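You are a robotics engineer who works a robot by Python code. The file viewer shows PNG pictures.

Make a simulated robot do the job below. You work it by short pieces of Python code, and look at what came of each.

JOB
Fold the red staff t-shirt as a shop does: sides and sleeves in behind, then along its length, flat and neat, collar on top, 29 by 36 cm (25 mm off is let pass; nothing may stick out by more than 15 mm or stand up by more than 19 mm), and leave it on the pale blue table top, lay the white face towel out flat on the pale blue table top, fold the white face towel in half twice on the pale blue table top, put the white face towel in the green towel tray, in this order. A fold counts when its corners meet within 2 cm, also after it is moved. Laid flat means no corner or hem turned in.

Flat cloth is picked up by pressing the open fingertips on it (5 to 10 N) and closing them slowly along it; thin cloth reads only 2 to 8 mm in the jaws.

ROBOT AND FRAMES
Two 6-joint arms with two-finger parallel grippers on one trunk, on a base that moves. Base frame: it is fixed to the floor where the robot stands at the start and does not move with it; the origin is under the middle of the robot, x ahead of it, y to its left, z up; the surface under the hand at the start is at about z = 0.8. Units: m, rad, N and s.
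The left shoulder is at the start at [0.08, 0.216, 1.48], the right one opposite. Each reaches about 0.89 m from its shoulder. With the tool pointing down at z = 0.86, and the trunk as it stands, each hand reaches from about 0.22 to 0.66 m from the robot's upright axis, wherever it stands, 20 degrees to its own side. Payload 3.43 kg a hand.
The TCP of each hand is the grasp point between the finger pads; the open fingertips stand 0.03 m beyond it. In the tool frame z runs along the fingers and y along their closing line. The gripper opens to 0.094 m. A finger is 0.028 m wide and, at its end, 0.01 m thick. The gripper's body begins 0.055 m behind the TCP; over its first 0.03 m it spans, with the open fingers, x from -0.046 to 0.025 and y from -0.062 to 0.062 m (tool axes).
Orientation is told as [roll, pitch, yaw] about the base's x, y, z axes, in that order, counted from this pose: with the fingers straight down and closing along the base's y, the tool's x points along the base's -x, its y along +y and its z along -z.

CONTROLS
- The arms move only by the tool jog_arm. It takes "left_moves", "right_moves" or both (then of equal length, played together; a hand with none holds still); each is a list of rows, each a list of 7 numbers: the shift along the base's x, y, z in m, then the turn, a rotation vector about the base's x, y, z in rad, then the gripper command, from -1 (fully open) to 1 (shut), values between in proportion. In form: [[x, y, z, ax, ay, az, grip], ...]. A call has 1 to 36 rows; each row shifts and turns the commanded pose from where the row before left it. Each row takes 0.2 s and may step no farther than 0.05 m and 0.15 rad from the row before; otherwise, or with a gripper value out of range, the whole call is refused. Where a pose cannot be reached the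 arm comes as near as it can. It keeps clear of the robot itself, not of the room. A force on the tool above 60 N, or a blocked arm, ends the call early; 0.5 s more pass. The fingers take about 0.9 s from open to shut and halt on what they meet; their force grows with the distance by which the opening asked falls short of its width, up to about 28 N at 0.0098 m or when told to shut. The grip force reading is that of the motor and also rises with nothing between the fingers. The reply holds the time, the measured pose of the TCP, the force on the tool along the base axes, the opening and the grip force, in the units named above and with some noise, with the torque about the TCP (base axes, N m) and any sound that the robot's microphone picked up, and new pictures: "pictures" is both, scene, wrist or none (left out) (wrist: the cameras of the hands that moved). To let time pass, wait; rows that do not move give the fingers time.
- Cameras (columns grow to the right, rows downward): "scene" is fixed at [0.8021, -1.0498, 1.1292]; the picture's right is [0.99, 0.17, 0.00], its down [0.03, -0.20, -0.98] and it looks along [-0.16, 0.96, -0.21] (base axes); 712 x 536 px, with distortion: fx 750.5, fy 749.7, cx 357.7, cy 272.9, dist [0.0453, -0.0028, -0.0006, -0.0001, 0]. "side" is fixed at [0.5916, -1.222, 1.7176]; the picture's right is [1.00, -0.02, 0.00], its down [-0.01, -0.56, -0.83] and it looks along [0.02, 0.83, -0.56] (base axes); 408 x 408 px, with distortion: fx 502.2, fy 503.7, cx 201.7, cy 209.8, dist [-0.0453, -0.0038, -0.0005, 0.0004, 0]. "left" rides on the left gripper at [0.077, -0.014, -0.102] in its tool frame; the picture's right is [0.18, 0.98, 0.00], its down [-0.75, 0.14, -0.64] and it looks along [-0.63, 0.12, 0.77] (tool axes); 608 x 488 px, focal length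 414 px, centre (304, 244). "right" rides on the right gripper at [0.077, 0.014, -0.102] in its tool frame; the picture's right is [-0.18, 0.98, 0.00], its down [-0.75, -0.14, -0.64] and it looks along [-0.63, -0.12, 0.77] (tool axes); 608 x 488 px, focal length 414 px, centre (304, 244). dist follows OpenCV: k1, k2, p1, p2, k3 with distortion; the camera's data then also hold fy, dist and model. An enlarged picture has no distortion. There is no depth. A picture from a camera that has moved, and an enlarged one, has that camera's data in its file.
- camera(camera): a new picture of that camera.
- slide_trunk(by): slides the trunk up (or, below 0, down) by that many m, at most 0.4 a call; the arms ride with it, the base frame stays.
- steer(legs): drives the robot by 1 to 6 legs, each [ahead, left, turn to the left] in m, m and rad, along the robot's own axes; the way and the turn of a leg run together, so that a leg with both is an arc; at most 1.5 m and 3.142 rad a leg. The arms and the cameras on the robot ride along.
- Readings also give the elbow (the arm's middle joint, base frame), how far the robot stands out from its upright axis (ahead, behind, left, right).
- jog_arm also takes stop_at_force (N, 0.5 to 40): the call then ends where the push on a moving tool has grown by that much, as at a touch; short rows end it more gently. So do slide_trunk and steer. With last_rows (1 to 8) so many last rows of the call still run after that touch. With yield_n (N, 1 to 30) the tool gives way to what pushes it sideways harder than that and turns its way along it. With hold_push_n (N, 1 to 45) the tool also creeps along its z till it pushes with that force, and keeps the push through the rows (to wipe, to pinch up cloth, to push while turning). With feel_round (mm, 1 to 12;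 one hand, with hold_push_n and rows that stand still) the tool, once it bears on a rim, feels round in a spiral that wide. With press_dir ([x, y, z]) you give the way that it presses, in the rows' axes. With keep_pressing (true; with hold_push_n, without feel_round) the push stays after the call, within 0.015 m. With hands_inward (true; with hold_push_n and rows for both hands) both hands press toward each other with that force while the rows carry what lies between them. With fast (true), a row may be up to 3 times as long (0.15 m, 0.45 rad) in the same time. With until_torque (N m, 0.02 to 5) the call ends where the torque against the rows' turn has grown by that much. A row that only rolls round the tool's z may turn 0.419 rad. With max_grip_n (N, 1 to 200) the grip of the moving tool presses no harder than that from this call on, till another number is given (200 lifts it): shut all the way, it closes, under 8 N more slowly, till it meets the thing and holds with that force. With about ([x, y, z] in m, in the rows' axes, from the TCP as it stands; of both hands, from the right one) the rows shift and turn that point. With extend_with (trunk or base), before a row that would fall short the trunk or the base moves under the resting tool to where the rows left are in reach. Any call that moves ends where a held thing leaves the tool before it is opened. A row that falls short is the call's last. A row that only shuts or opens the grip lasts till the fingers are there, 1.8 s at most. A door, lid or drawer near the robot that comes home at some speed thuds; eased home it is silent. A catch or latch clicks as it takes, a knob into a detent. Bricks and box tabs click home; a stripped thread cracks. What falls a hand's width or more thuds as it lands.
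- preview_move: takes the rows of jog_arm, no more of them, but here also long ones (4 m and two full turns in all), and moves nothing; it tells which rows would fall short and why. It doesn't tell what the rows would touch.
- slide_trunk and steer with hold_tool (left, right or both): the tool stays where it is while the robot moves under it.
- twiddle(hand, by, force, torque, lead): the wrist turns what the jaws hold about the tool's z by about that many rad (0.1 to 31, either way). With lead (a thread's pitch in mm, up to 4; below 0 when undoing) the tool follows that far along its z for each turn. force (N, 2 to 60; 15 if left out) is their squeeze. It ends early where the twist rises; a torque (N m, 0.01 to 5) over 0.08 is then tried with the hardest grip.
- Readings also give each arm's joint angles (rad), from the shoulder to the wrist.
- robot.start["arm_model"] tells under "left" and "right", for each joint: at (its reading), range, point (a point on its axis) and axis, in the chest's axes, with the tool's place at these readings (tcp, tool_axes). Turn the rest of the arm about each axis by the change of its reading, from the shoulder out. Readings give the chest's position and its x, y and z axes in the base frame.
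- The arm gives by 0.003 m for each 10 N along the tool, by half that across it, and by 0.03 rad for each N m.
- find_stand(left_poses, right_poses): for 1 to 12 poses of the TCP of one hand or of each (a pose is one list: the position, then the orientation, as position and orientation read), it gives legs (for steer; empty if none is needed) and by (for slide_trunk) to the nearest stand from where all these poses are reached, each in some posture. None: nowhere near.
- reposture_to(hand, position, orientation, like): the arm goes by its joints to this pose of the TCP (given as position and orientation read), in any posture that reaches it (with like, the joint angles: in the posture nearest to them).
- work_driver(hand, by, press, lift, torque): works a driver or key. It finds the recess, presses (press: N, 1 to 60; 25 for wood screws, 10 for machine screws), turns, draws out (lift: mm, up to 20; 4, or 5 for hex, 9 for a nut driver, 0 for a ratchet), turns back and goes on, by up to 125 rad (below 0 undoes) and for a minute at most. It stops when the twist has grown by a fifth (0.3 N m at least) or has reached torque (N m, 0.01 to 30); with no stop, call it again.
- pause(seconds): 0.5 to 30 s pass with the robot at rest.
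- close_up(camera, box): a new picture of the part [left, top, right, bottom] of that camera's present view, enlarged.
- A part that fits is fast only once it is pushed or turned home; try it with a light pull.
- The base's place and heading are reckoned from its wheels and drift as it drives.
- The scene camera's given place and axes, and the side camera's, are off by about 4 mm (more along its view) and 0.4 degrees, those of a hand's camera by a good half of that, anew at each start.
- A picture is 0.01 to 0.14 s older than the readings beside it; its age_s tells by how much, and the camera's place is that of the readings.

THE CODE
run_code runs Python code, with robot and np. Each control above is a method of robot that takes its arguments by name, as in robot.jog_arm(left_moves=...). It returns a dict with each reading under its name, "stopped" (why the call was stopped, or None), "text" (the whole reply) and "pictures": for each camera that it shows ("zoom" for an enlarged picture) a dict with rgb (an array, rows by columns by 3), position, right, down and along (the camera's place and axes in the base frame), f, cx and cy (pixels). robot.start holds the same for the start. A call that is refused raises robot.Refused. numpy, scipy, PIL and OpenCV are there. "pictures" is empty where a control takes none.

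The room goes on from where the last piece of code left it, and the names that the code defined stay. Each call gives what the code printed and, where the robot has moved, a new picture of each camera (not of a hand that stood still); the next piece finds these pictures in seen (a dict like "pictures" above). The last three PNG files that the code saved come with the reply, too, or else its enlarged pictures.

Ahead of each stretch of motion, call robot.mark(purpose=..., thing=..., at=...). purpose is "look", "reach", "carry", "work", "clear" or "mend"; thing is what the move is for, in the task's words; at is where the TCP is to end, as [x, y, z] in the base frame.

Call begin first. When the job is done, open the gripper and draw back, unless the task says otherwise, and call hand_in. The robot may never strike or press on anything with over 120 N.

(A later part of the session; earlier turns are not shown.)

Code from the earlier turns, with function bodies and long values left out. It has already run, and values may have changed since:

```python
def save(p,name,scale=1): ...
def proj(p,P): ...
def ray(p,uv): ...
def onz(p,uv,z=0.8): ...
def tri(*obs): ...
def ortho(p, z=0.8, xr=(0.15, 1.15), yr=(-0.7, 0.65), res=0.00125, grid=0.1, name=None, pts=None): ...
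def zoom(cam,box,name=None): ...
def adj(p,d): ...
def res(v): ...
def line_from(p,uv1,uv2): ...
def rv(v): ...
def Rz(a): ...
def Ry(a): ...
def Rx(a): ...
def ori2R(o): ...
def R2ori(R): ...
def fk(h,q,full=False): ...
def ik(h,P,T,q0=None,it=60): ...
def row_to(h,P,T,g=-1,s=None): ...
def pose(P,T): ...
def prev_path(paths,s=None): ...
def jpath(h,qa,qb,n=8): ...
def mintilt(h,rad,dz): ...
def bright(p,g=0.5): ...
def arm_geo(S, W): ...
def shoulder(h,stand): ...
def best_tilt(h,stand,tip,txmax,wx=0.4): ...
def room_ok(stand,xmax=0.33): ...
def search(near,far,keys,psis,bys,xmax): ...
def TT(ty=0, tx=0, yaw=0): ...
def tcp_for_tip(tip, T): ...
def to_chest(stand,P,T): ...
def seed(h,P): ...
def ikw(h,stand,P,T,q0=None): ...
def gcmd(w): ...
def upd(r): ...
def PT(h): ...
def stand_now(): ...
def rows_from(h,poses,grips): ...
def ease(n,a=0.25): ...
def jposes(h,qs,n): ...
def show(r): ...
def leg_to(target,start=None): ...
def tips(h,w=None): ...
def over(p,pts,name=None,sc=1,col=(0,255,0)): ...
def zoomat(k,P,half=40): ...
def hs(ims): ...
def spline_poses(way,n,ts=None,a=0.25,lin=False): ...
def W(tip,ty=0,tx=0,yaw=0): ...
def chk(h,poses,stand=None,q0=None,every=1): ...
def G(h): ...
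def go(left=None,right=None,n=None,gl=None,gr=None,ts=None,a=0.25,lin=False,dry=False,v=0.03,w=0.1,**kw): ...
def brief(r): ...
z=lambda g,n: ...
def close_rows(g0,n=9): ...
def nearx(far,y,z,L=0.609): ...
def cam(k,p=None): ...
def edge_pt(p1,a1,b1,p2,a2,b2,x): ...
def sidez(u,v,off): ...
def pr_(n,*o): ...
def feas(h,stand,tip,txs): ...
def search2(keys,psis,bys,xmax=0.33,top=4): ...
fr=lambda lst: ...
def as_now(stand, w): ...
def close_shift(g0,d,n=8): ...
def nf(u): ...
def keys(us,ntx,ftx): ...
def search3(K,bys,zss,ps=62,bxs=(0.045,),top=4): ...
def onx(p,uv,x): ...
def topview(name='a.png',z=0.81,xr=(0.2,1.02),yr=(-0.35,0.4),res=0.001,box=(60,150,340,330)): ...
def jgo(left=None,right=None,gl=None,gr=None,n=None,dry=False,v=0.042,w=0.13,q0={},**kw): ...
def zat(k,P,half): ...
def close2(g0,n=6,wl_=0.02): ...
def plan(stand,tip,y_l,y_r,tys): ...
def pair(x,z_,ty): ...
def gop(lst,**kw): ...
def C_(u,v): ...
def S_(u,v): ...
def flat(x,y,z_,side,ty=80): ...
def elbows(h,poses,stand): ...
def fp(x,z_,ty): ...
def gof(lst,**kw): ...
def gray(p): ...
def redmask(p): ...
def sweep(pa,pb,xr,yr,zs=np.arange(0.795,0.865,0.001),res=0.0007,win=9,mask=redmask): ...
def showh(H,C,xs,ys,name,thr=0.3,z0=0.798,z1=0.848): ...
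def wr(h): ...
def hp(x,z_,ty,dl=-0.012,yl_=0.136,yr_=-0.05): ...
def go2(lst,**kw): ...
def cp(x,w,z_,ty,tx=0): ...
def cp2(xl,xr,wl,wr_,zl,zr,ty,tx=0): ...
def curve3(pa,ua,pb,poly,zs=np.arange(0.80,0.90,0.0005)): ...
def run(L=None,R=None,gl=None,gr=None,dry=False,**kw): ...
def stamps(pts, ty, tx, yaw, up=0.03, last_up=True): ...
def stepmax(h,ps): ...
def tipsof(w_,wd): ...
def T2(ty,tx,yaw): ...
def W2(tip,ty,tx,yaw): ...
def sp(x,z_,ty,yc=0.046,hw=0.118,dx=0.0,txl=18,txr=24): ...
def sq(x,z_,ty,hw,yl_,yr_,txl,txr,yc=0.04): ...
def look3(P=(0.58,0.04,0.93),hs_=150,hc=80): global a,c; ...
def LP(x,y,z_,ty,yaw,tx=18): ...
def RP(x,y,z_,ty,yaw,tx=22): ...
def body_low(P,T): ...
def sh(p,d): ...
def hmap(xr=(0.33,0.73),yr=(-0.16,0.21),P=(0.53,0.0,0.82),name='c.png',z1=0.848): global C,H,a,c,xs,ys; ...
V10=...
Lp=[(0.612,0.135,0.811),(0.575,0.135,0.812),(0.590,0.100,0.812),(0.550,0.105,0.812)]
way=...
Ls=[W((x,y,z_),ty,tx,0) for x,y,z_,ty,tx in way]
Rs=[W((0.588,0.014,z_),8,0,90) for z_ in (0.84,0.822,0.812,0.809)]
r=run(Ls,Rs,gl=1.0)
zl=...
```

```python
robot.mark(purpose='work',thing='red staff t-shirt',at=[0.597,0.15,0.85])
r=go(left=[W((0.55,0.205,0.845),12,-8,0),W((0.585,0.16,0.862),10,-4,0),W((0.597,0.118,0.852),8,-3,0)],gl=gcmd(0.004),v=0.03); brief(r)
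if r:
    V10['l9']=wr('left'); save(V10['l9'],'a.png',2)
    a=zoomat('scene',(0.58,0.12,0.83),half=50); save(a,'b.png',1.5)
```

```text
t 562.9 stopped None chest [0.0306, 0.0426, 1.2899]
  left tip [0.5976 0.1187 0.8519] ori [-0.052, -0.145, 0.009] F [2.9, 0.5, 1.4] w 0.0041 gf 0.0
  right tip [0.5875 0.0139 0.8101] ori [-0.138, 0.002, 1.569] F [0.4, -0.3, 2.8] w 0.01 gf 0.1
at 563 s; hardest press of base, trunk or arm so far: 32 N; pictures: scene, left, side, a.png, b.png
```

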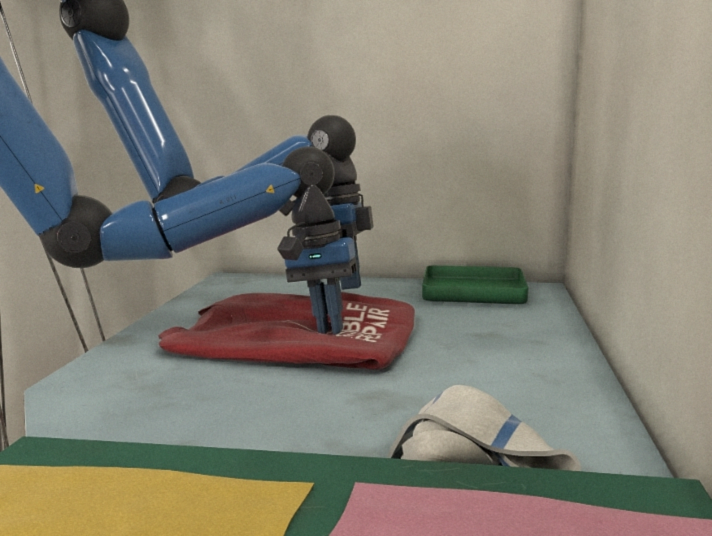

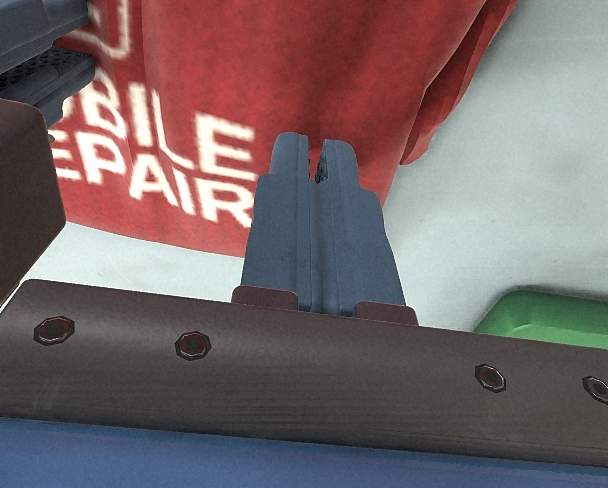

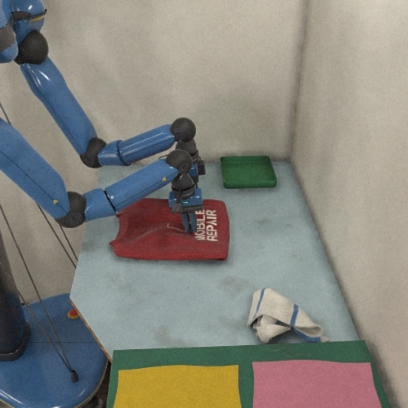

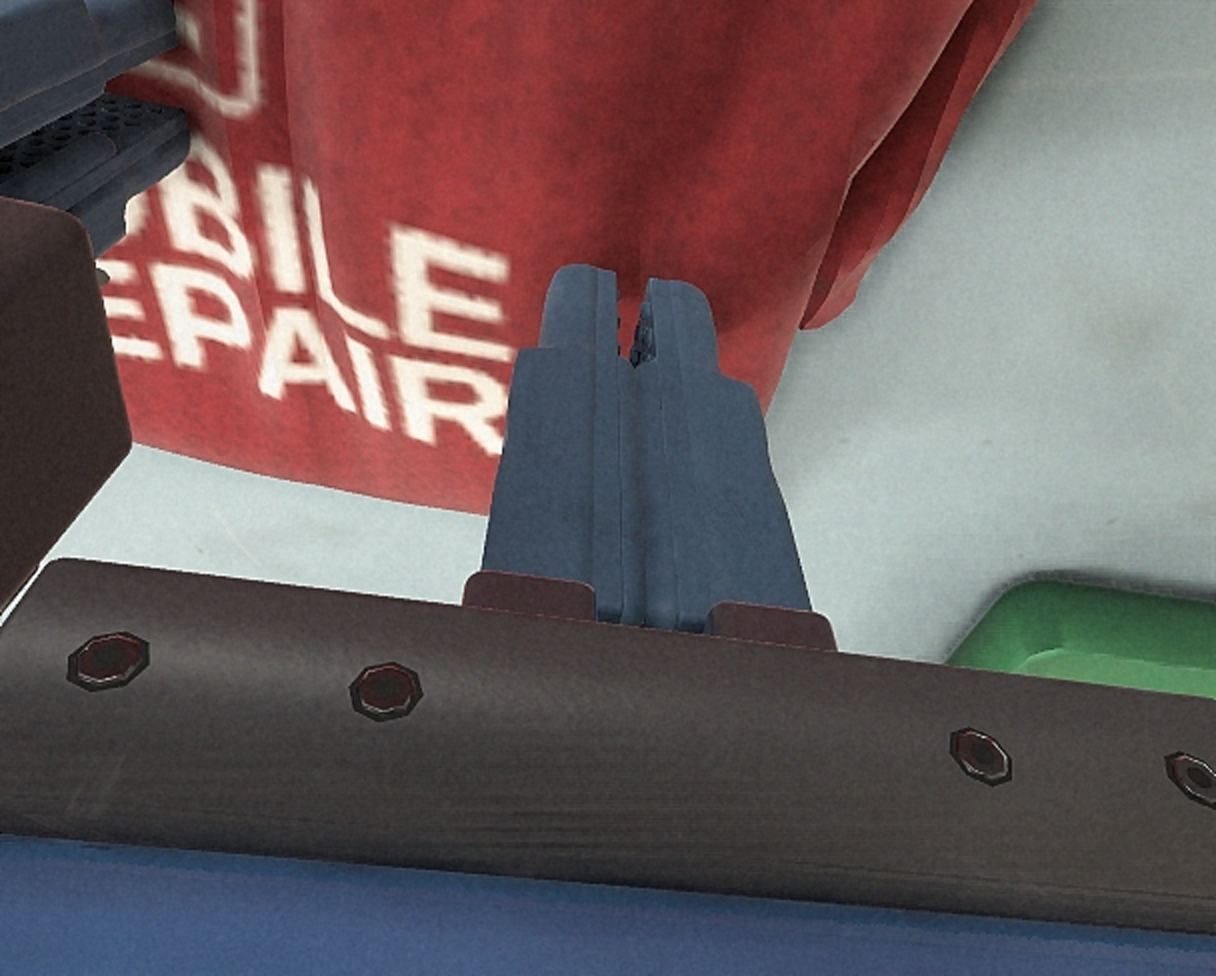

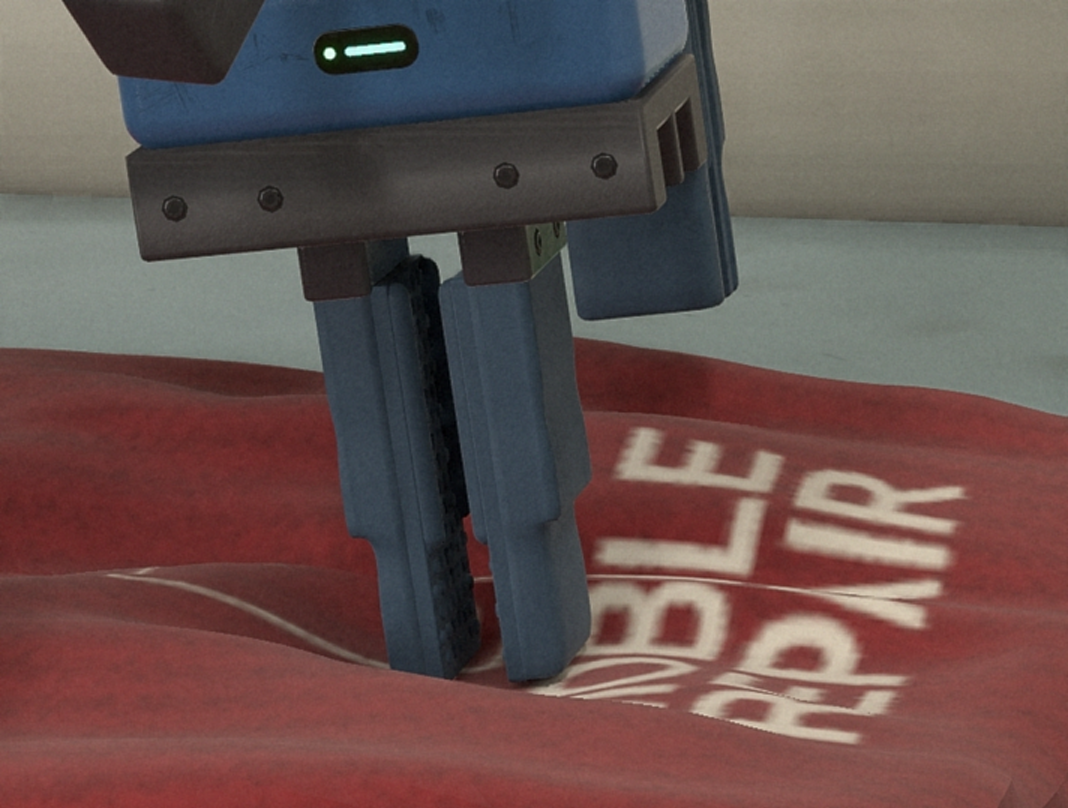

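```python
way=[(0.597,0.121,0.848,-10),(0.597,0.122,0.838,-16),(0.597,0.123,0.828,-18),(0.597,0.126,0.824,-18),(0.597,0.132,0.823,-16),(0.597,0.138,0.822,-13),(0.597,0.143,0.820,-9),(0.597,0.145,0.815,-5),(0.597,0.145,0.811,-3),(0.597,0.145,0.811,-3),(0.597,0.145,0.811,-3),(0.597,0.145,0.83,-3),(0.585,0.16,0.852,-6),(0.565,0.20,0.862,-10),(0.555,0.21,0.862,-10),(0.555,0.21,0.862,-10)]
Ls=[W((x,y,z_),8+(8 if i>12 else 4 if i>11 else 0),tx,0) for i,(x,y,z_,tx) in enumerate(way)]
r=run(Ls); brief(r)
if r:
    V10['l10']=wr('left')
    ortho(V10['l10'],z=0.815,xr=(0.46,0.72),yr=(0.10,0.24),res=0.0003,grid=0.01,name='b.png')
    zl=zoom('left',(100,0,404,300)); save(zl,'a.png',2)
```

```text
t 566.5 stopped None chest [0.0304, 0.0429, 1.2899]
  left tip [0.5543 0.2101 0.8624] ori [-0.183, -0.271, 0.051] F [0.6, 0.1, -0.9] w 0.0041 gf 0.1
  right tip [0.5874 0.0141 0.8101] ori [-0.138, 0.002, 1.569] F [1.1, 0.3, 1.8] w 0.01 gf 0.1
at 566 s; hardest press of base, trunk or arm so far: 32 N; pictures: scene, left, side, b.png, a.png
```

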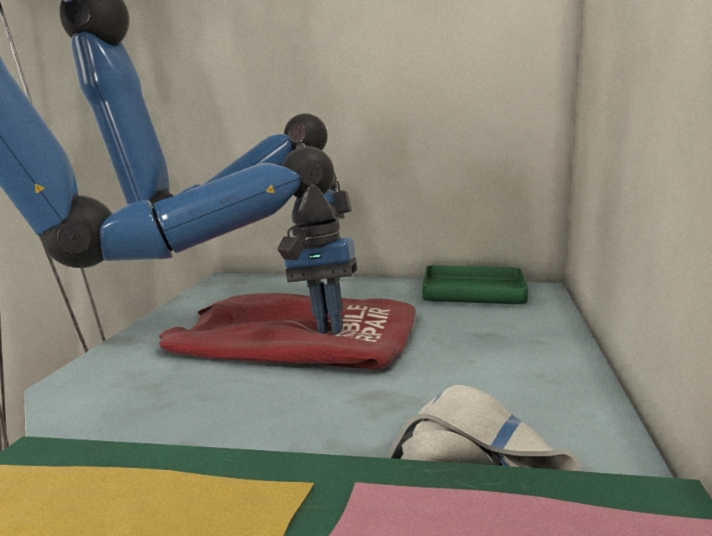

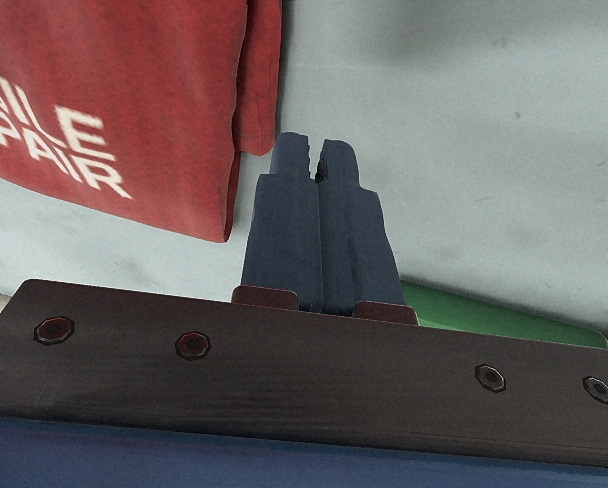

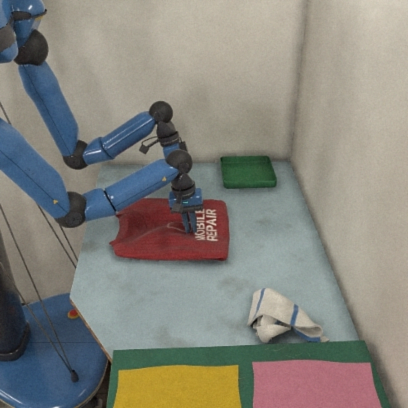

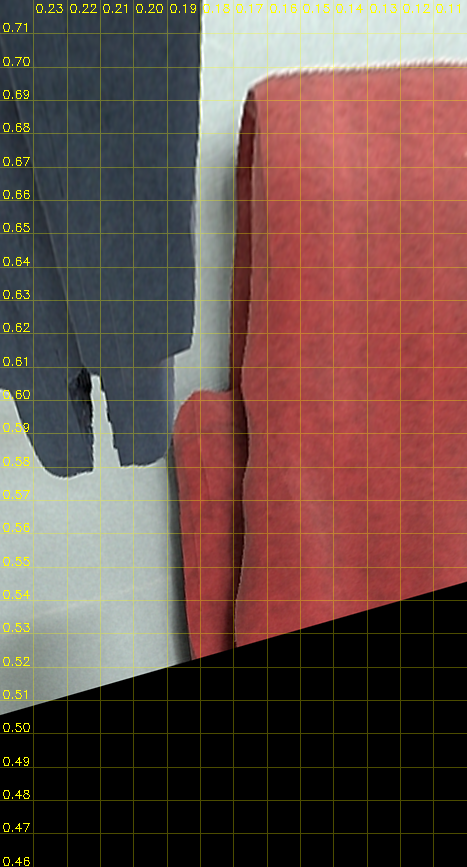

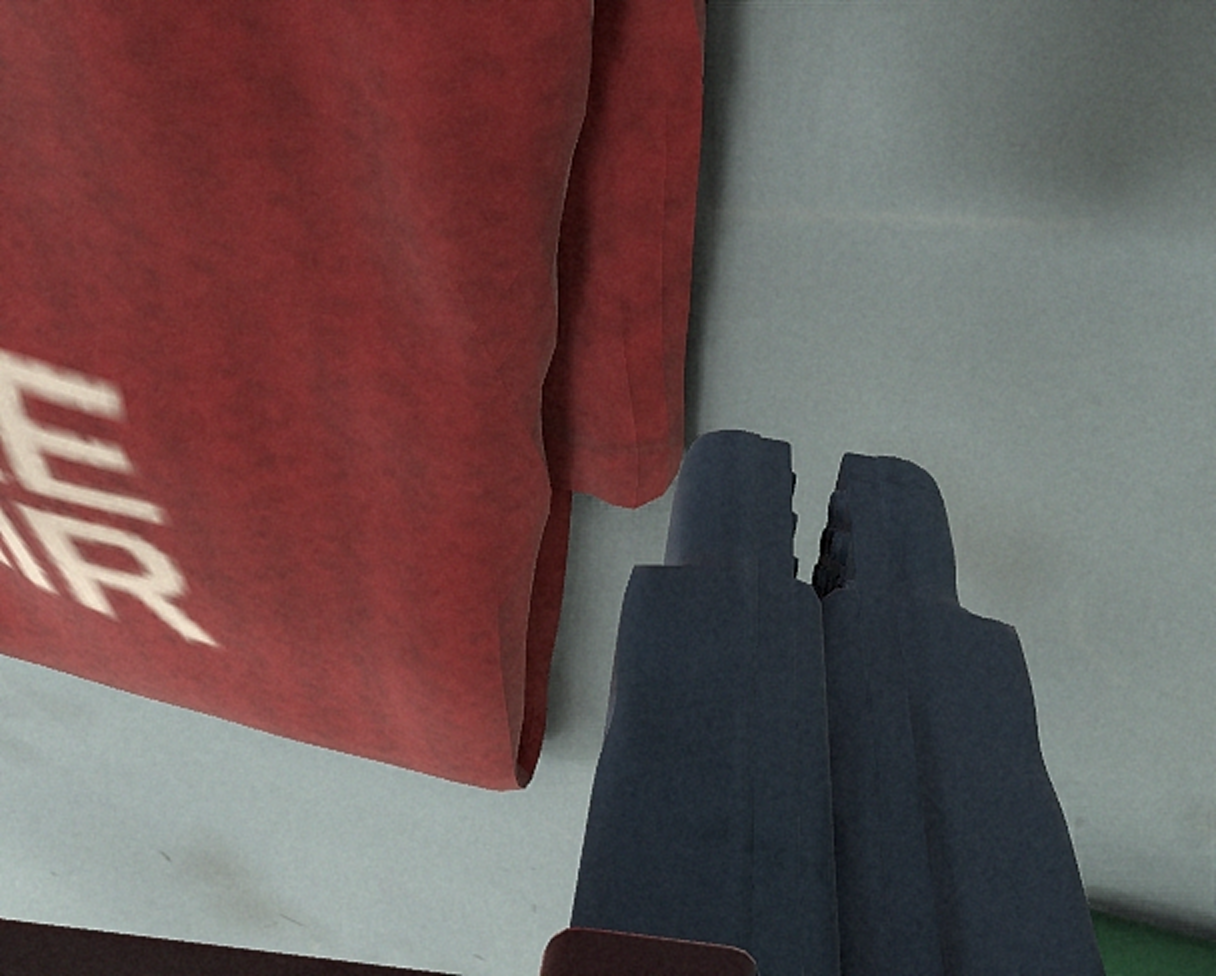

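```python
robot.mark(purpose='mend',thing='left sleeve of the red staff t-shirt',at=[0.583,0.18,0.835])
Rs=[W((x,y,z_),8,tx,90) for x,y,z_,tx in [(0.588,0.016,0.832,1),(0.586,0.035,0.848,3),(0.583,0.065,0.848,5),(0.582,0.083,0.838,6),(0.582,0.085,0.82,6),(0.582,0.085,0.811,6)]]
way=[(0.565,0.213,0.848,14,-10),(0.576,0.215,0.83,11,-10),(0.582,0.214,0.813,9,-10),(0.583,0.212,0.805,8,-10),(0.583,0.208,0.8016,8,-10),(0.583,0.203,0.8016,8,-10),(0.583,0.196,0.8018,8,-12),(0.583,0.190,0.804,8,-18),(0.583,0.184,0.808,8,-25),(0.583,0.177,0.8105,8,-32),(0.583,0.170,0.812,8,-39),(0.583,0.163,0.813,8,-45),(0.583,0.157,0.8135,8,-48),(0.583,0.157,0.8135,8,-48)]
Ls=[W((x,y,z_),ty,tx,0) for x,y,z_,ty,tx in way]
r=run(Ls,Rs,gl=1.0,gr=gcmd(0.016)); brief(r)
zl=zoom('left',(60,0,404,300)); save(zl,'a.png',2)
```

```text
t 569.4 stopped None chest [0.0305, 0.0427, 1.2899]
  left tip [0.583  0.1568 0.8139] ori [-0.843, -0.093, 0.105] F [0.2, 2.1, 1.5] w 0.0 gf 22.2
  right tip [0.582  0.0856 0.8116] ori [-0.143, -0.108, 1.569] F [1.6, 2.2, 3.9] w 0.0159 gf 0.1
at 569 s; hardest press of base, trunk or arm so far: 32 N; pictures: scene, right, left, side, a.png
```

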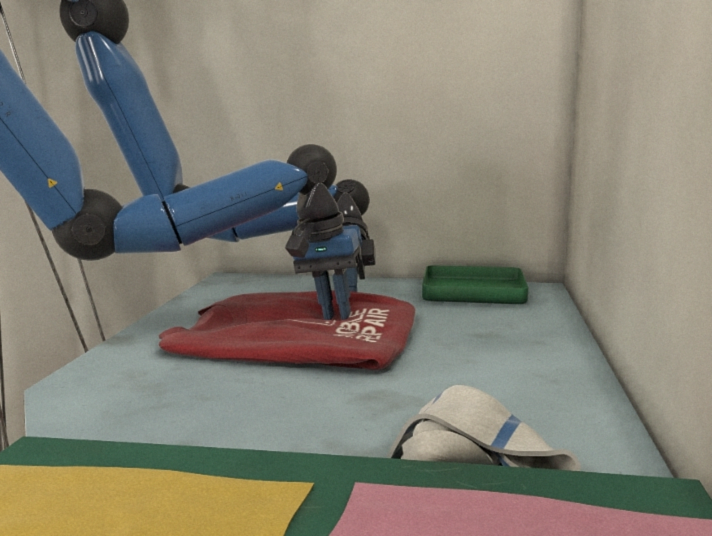

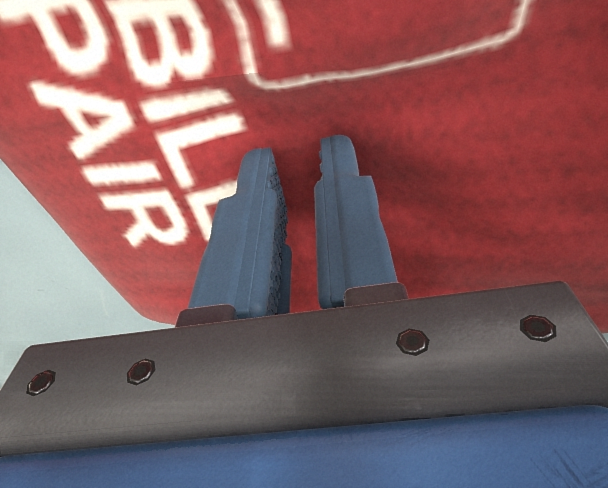

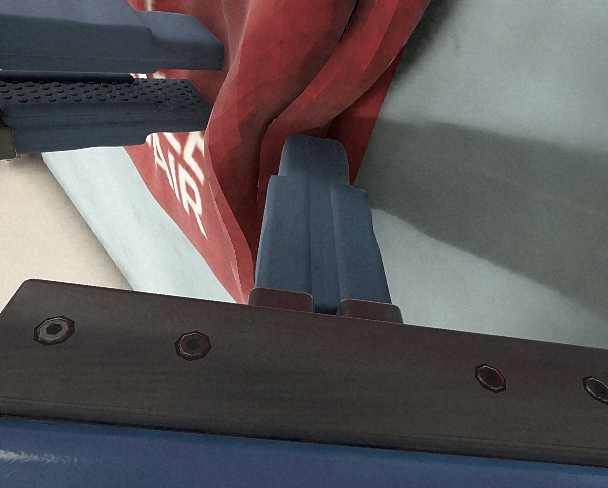

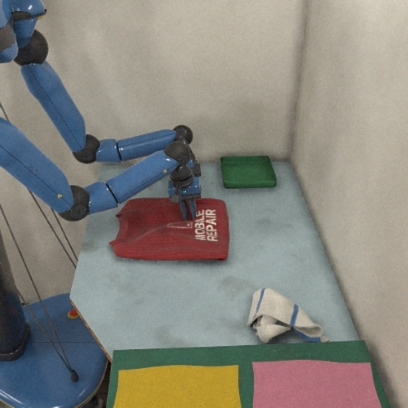

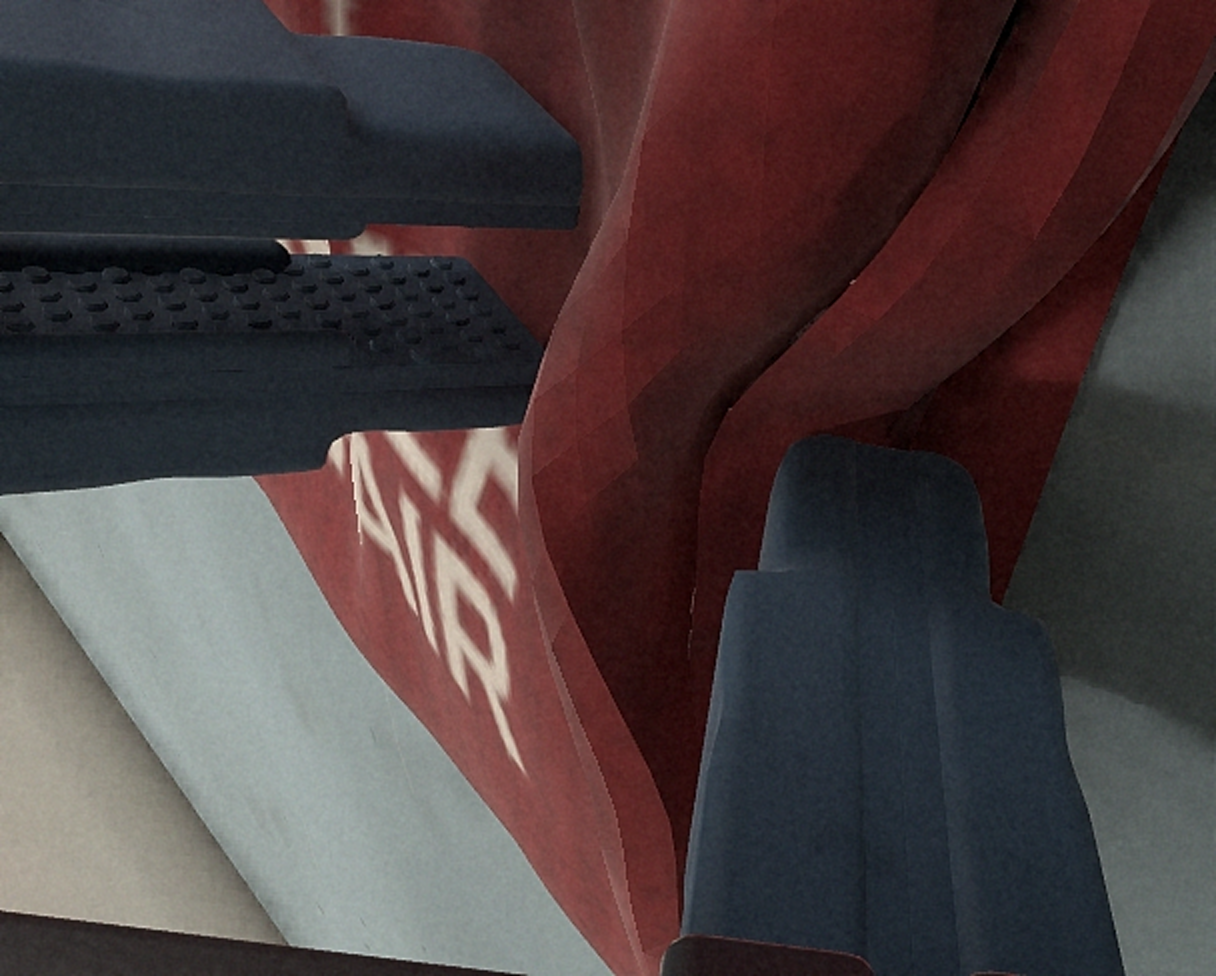

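```python
Rs=[W((0.582,y,z_),8,tx,90) for y,z_,tx in [(0.084,0.835,6),(0.092,0.858,7),(0.112,0.862,8),(0.118,0.850,8),(0.120,0.838,8),(0.122,0.826,8),(0.123,0.816,8),(0.123,0.811,8),(0.123,0.811,8),(0.123,0.811,8)]]
r=run(None,Rs); brief(r)
zl=zoom('left',(60,0,404,300)); save(zl,'a.png',2)
```

```text
t 571.5 stopped None chest [0.0299, 0.0425, 1.29]
  left tip [0.5827 0.1568 0.8139] ori [-0.841, -0.093, 0.105] F [0.7, 2.3, 0.9] w 0.0 gf 22.5
  right tip [0.5823 0.1227 0.8125] ori [-0.133, -0.138, 1.569] F [-0.4, -1.6, 6.7] w 0.0162 gf 0.1
at 572 s; hardest press of base, trunk or arm so far: 32 N; pictures: scene, right, side, a.png
```

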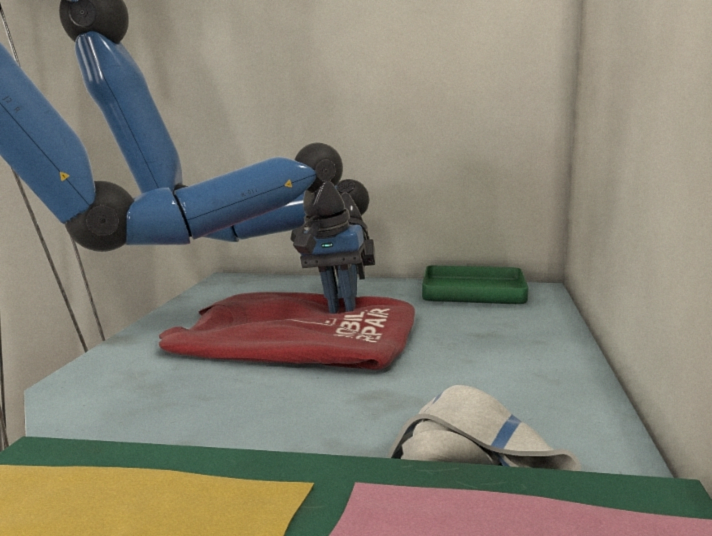

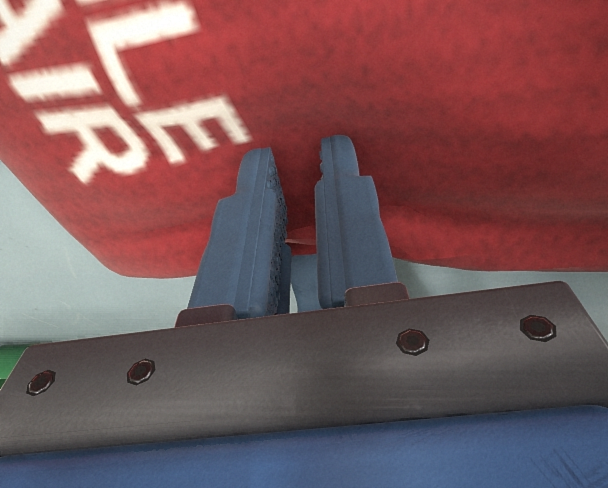

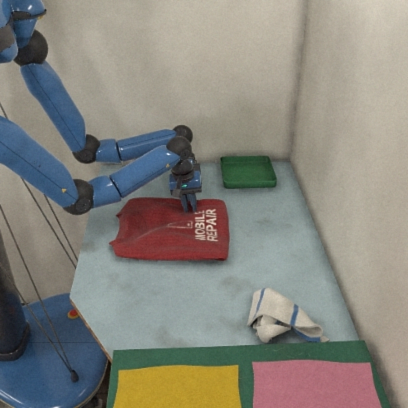

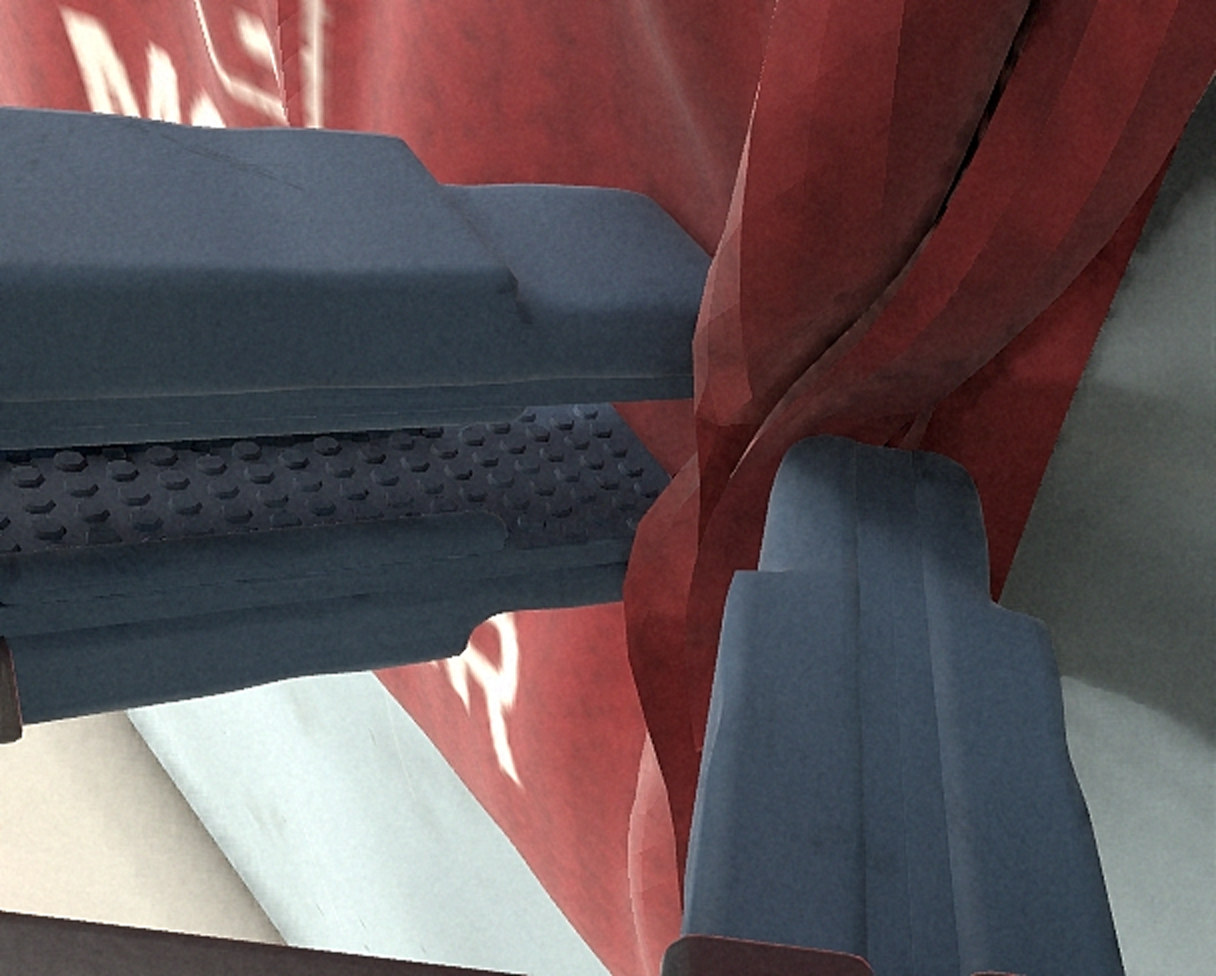

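```python
way=[(0.583,0.164,0.814,8,-48),(0.583,0.176,0.814,8,-46),(0.583,0.192,0.815,8,-41),(0.578,0.208,0.819,9,-34),(0.565,0.218,0.826,11,-27),(0.550,0.220,0.832,13,-20),(0.550,0.220,0.832,13,-20)]
Ls=[W((x,y,z_),ty,tx,0) for x,y,z_,ty,tx in way]
r=run(Ls); brief(r)
def ledge(z_=0.813,xr=(0.44,0.72)):
    p=wr('left'); ortho(p,z=z_,xr=xr,yr=(0.10,0.24),res=0.0003,grid=0.01,name='b.png')
    zl=zoom('left',(100,0,404,300)); save(zl,'a.png',2); return p
V10['l11']=ledge()
```

```text
t 573.8 stopped None chest [0.0299, 0.0424, 1.2899]
  left tip [0.5501 0.2198 0.8316] ori [-0.358, -0.213, 0.075] F [1.5, 0.5, -0.5] w 0.0 gf 22.1
  right tip [0.5822 0.1228 0.8125] ori [-0.131, -0.138, 1.569] F [-0.7, -2.0, 5.1] w 0.0162 gf 0.1
at 575 s; hardest press of base, trunk or arm so far: 32 N; pictures: scene, left, side, b.png, a.png
```

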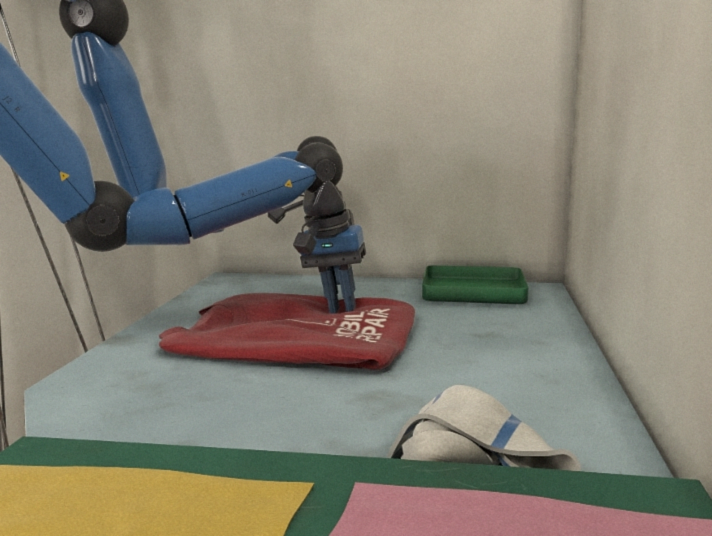

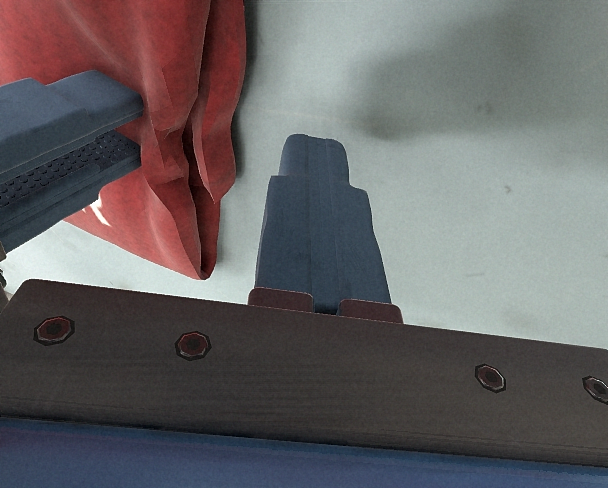

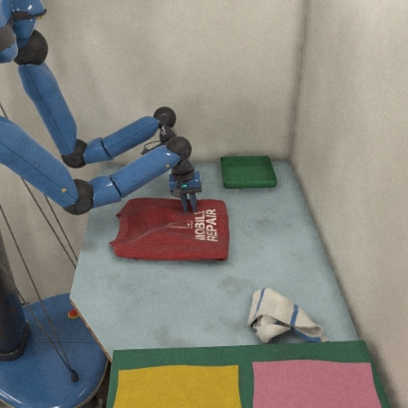

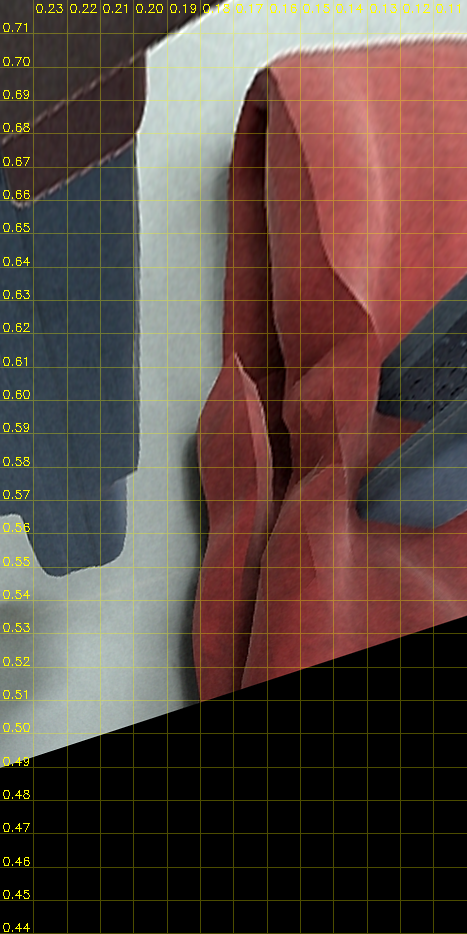

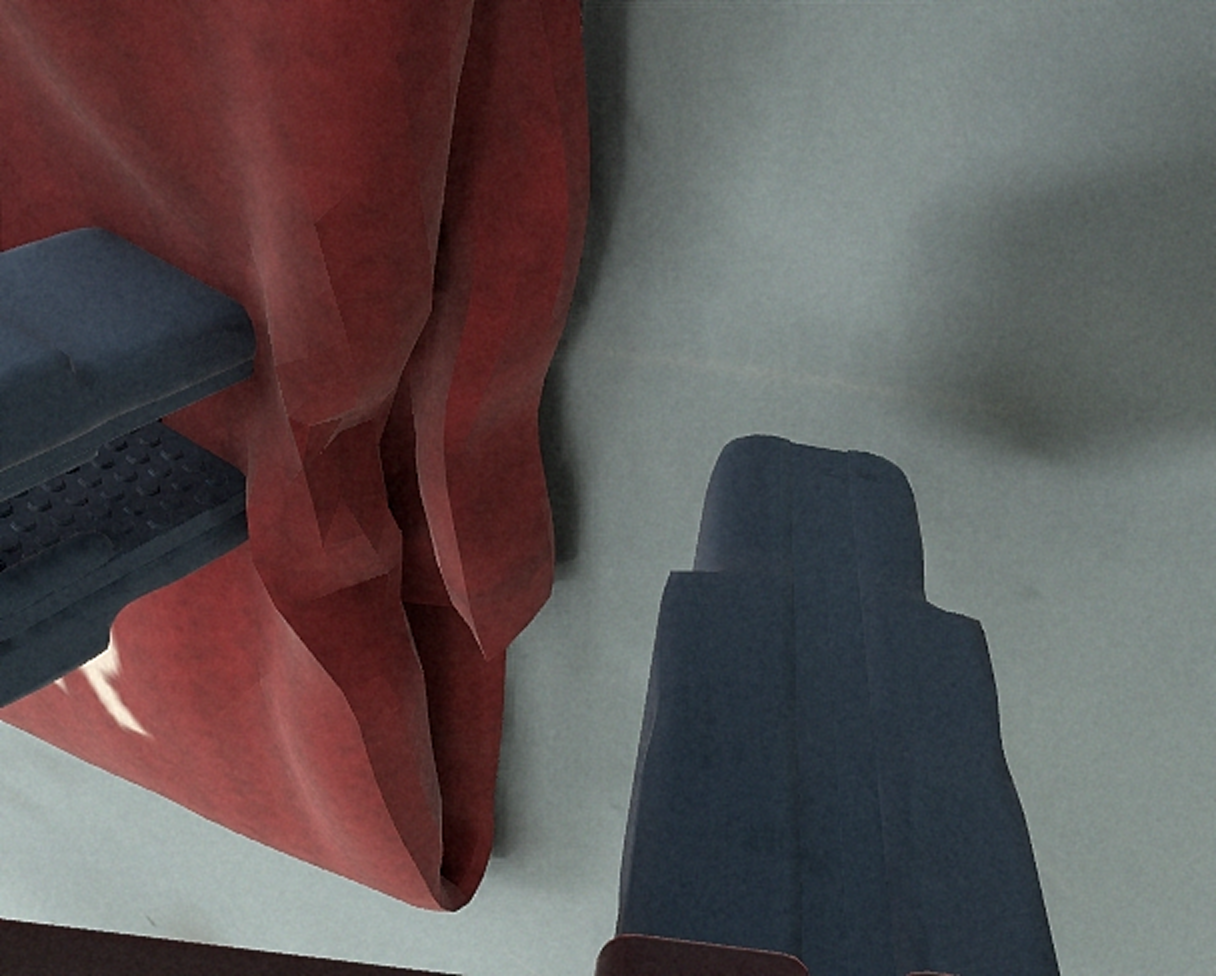

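```python
robot.mark(purpose='clear',thing='red staff t-shirt',at=[0.56,0.0,0.91])
r=go(right=[W((0.581,0.118,0.855),12,8,90),W((0.565,0.03,0.885),22,8,90)],v=0.03); brief(r)
V10['l12']=ledge()
hmap()
```

```text
t 578.2 stopped None chest [0.0309, 0.0427, 1.2899]
  left tip [0.5508 0.2198 0.8312] ori [-0.36, -0.211, 0.075] F [1.4, 0.4, -0.5] w 0.0 gf 21.4
  right tip [0.565  0.0294 0.8816] ori [-0.386, -0.138, 1.571] F [0.7, 0.3, -2.4] w 0.0159 gf 0.1
at 578 s; hardest press of base, trunk or arm so far: 32 N; pictures: scene, right, side, b.png, a.png, c.png
```

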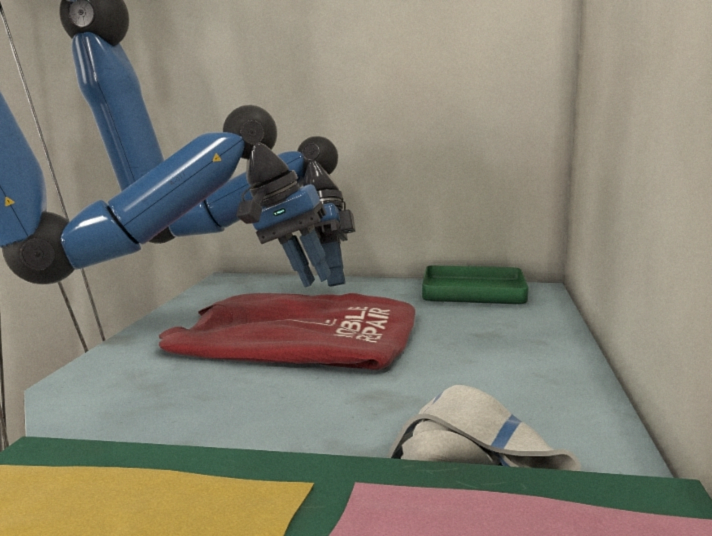

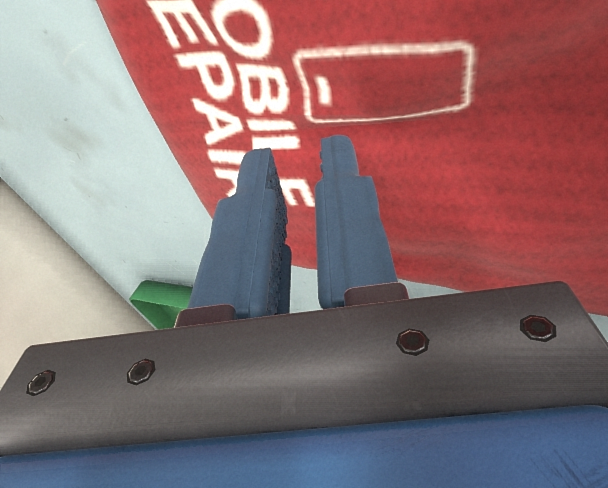

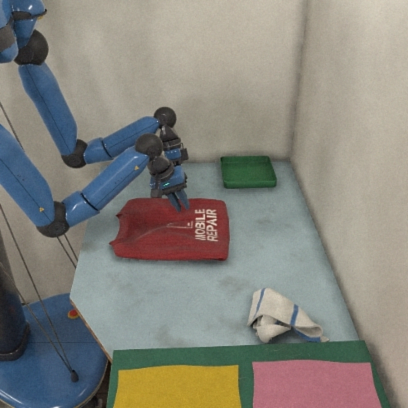

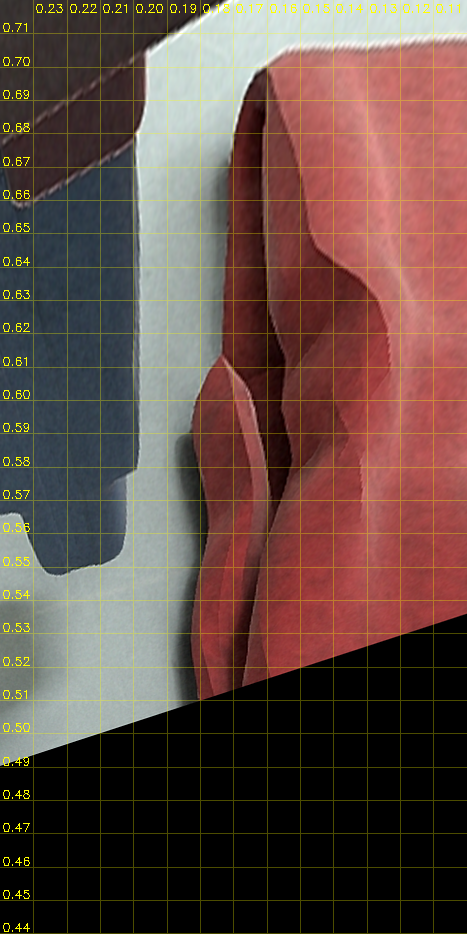

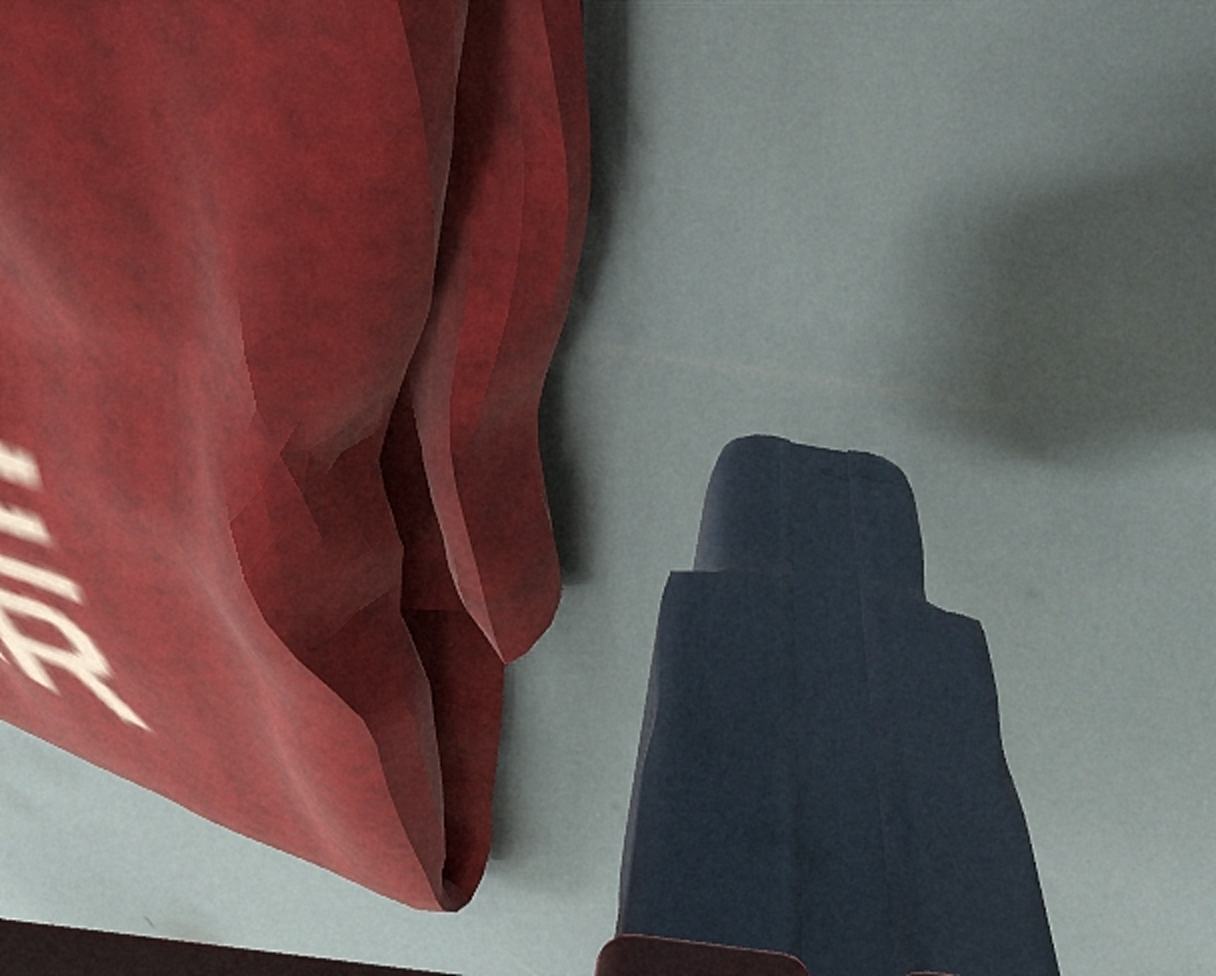

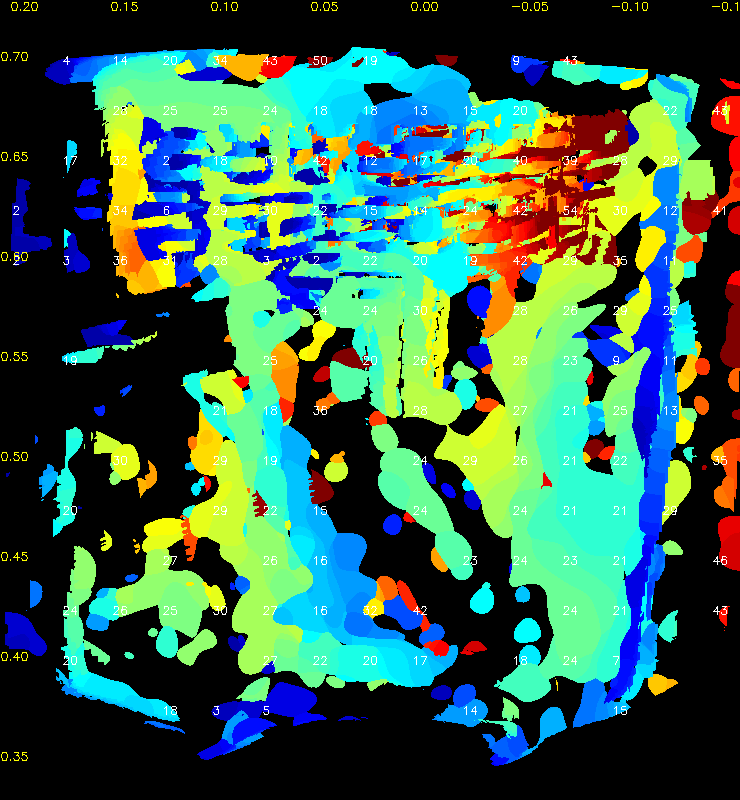

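```python
robot.mark(purpose='mend',thing='red staff t-shirt',at=[0.31,0.04,0.87])
g=gcmd(0.03)
r=go(left=[W((0.53,0.215,0.875),24,-18,-25),LP(0.445,0.165,0.868,50,86)],right=[W((0.52,-0.02,0.885),33,14,90),RP(0.440,-0.083,0.868,50,87,22)],gl=g,gr=g,v=0.035,w=0.14); brief(r)
if r:
    V11={'l0':wr('left'),'r0':wr('right')}
    r=upd(robot.steer(legs=[[-0.11,0,0]])); brief(r)
    V11['l1']=wr('left'); V11['r1']=wr('right')
    save(np.vstack([np.hstack([V11['l0']['rgb'],V11['r0']['rgb']]),np.hstack([V11['l1']['rgb'],V11['r1']['rgb']])]),'a.png')
    a=zoomat('scene',(0.37,0.03,0.82),half=45); save(a,'b.png',1.5)
    c=zoomat('side',(0.38,0.03,0.82),half=40); save(c,'c.png',2)
```

```text
t 584.2 stopped None chest [0.0305, 0.0426, 1.2899]
  left tip [0.4445 0.1645 0.8654] ori [0.89, -0.255, -1.77] F [2.4, 0.5, -0.6] w 0.03 gf 0.1
  right tip [ 0.4405 -0.0828  0.8646] ori [-0.904, -0.286, 1.836] F [2.4, 0.1, -2.6] w 0.03 gf 0.0
t 586.0 stopped None chest [-0.0789, 0.0423, 1.2899]
  left tip [0.3349 0.165  0.8648] ori [0.89, -0.255, -1.768] F [0.2, 0.1, -1.8] w 0.03 gf 0.1
  right tip [ 0.3308 -0.0831  0.8644] ori [-0.902, -0.285, 1.843] F [-0.5, 0.3, -2.6] w 0.03 gf 0.0
at 586 s; hardest press of base, trunk or arm so far: 32 N; pictures: scene, right, left, side, a.png, b.png, c.png
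```

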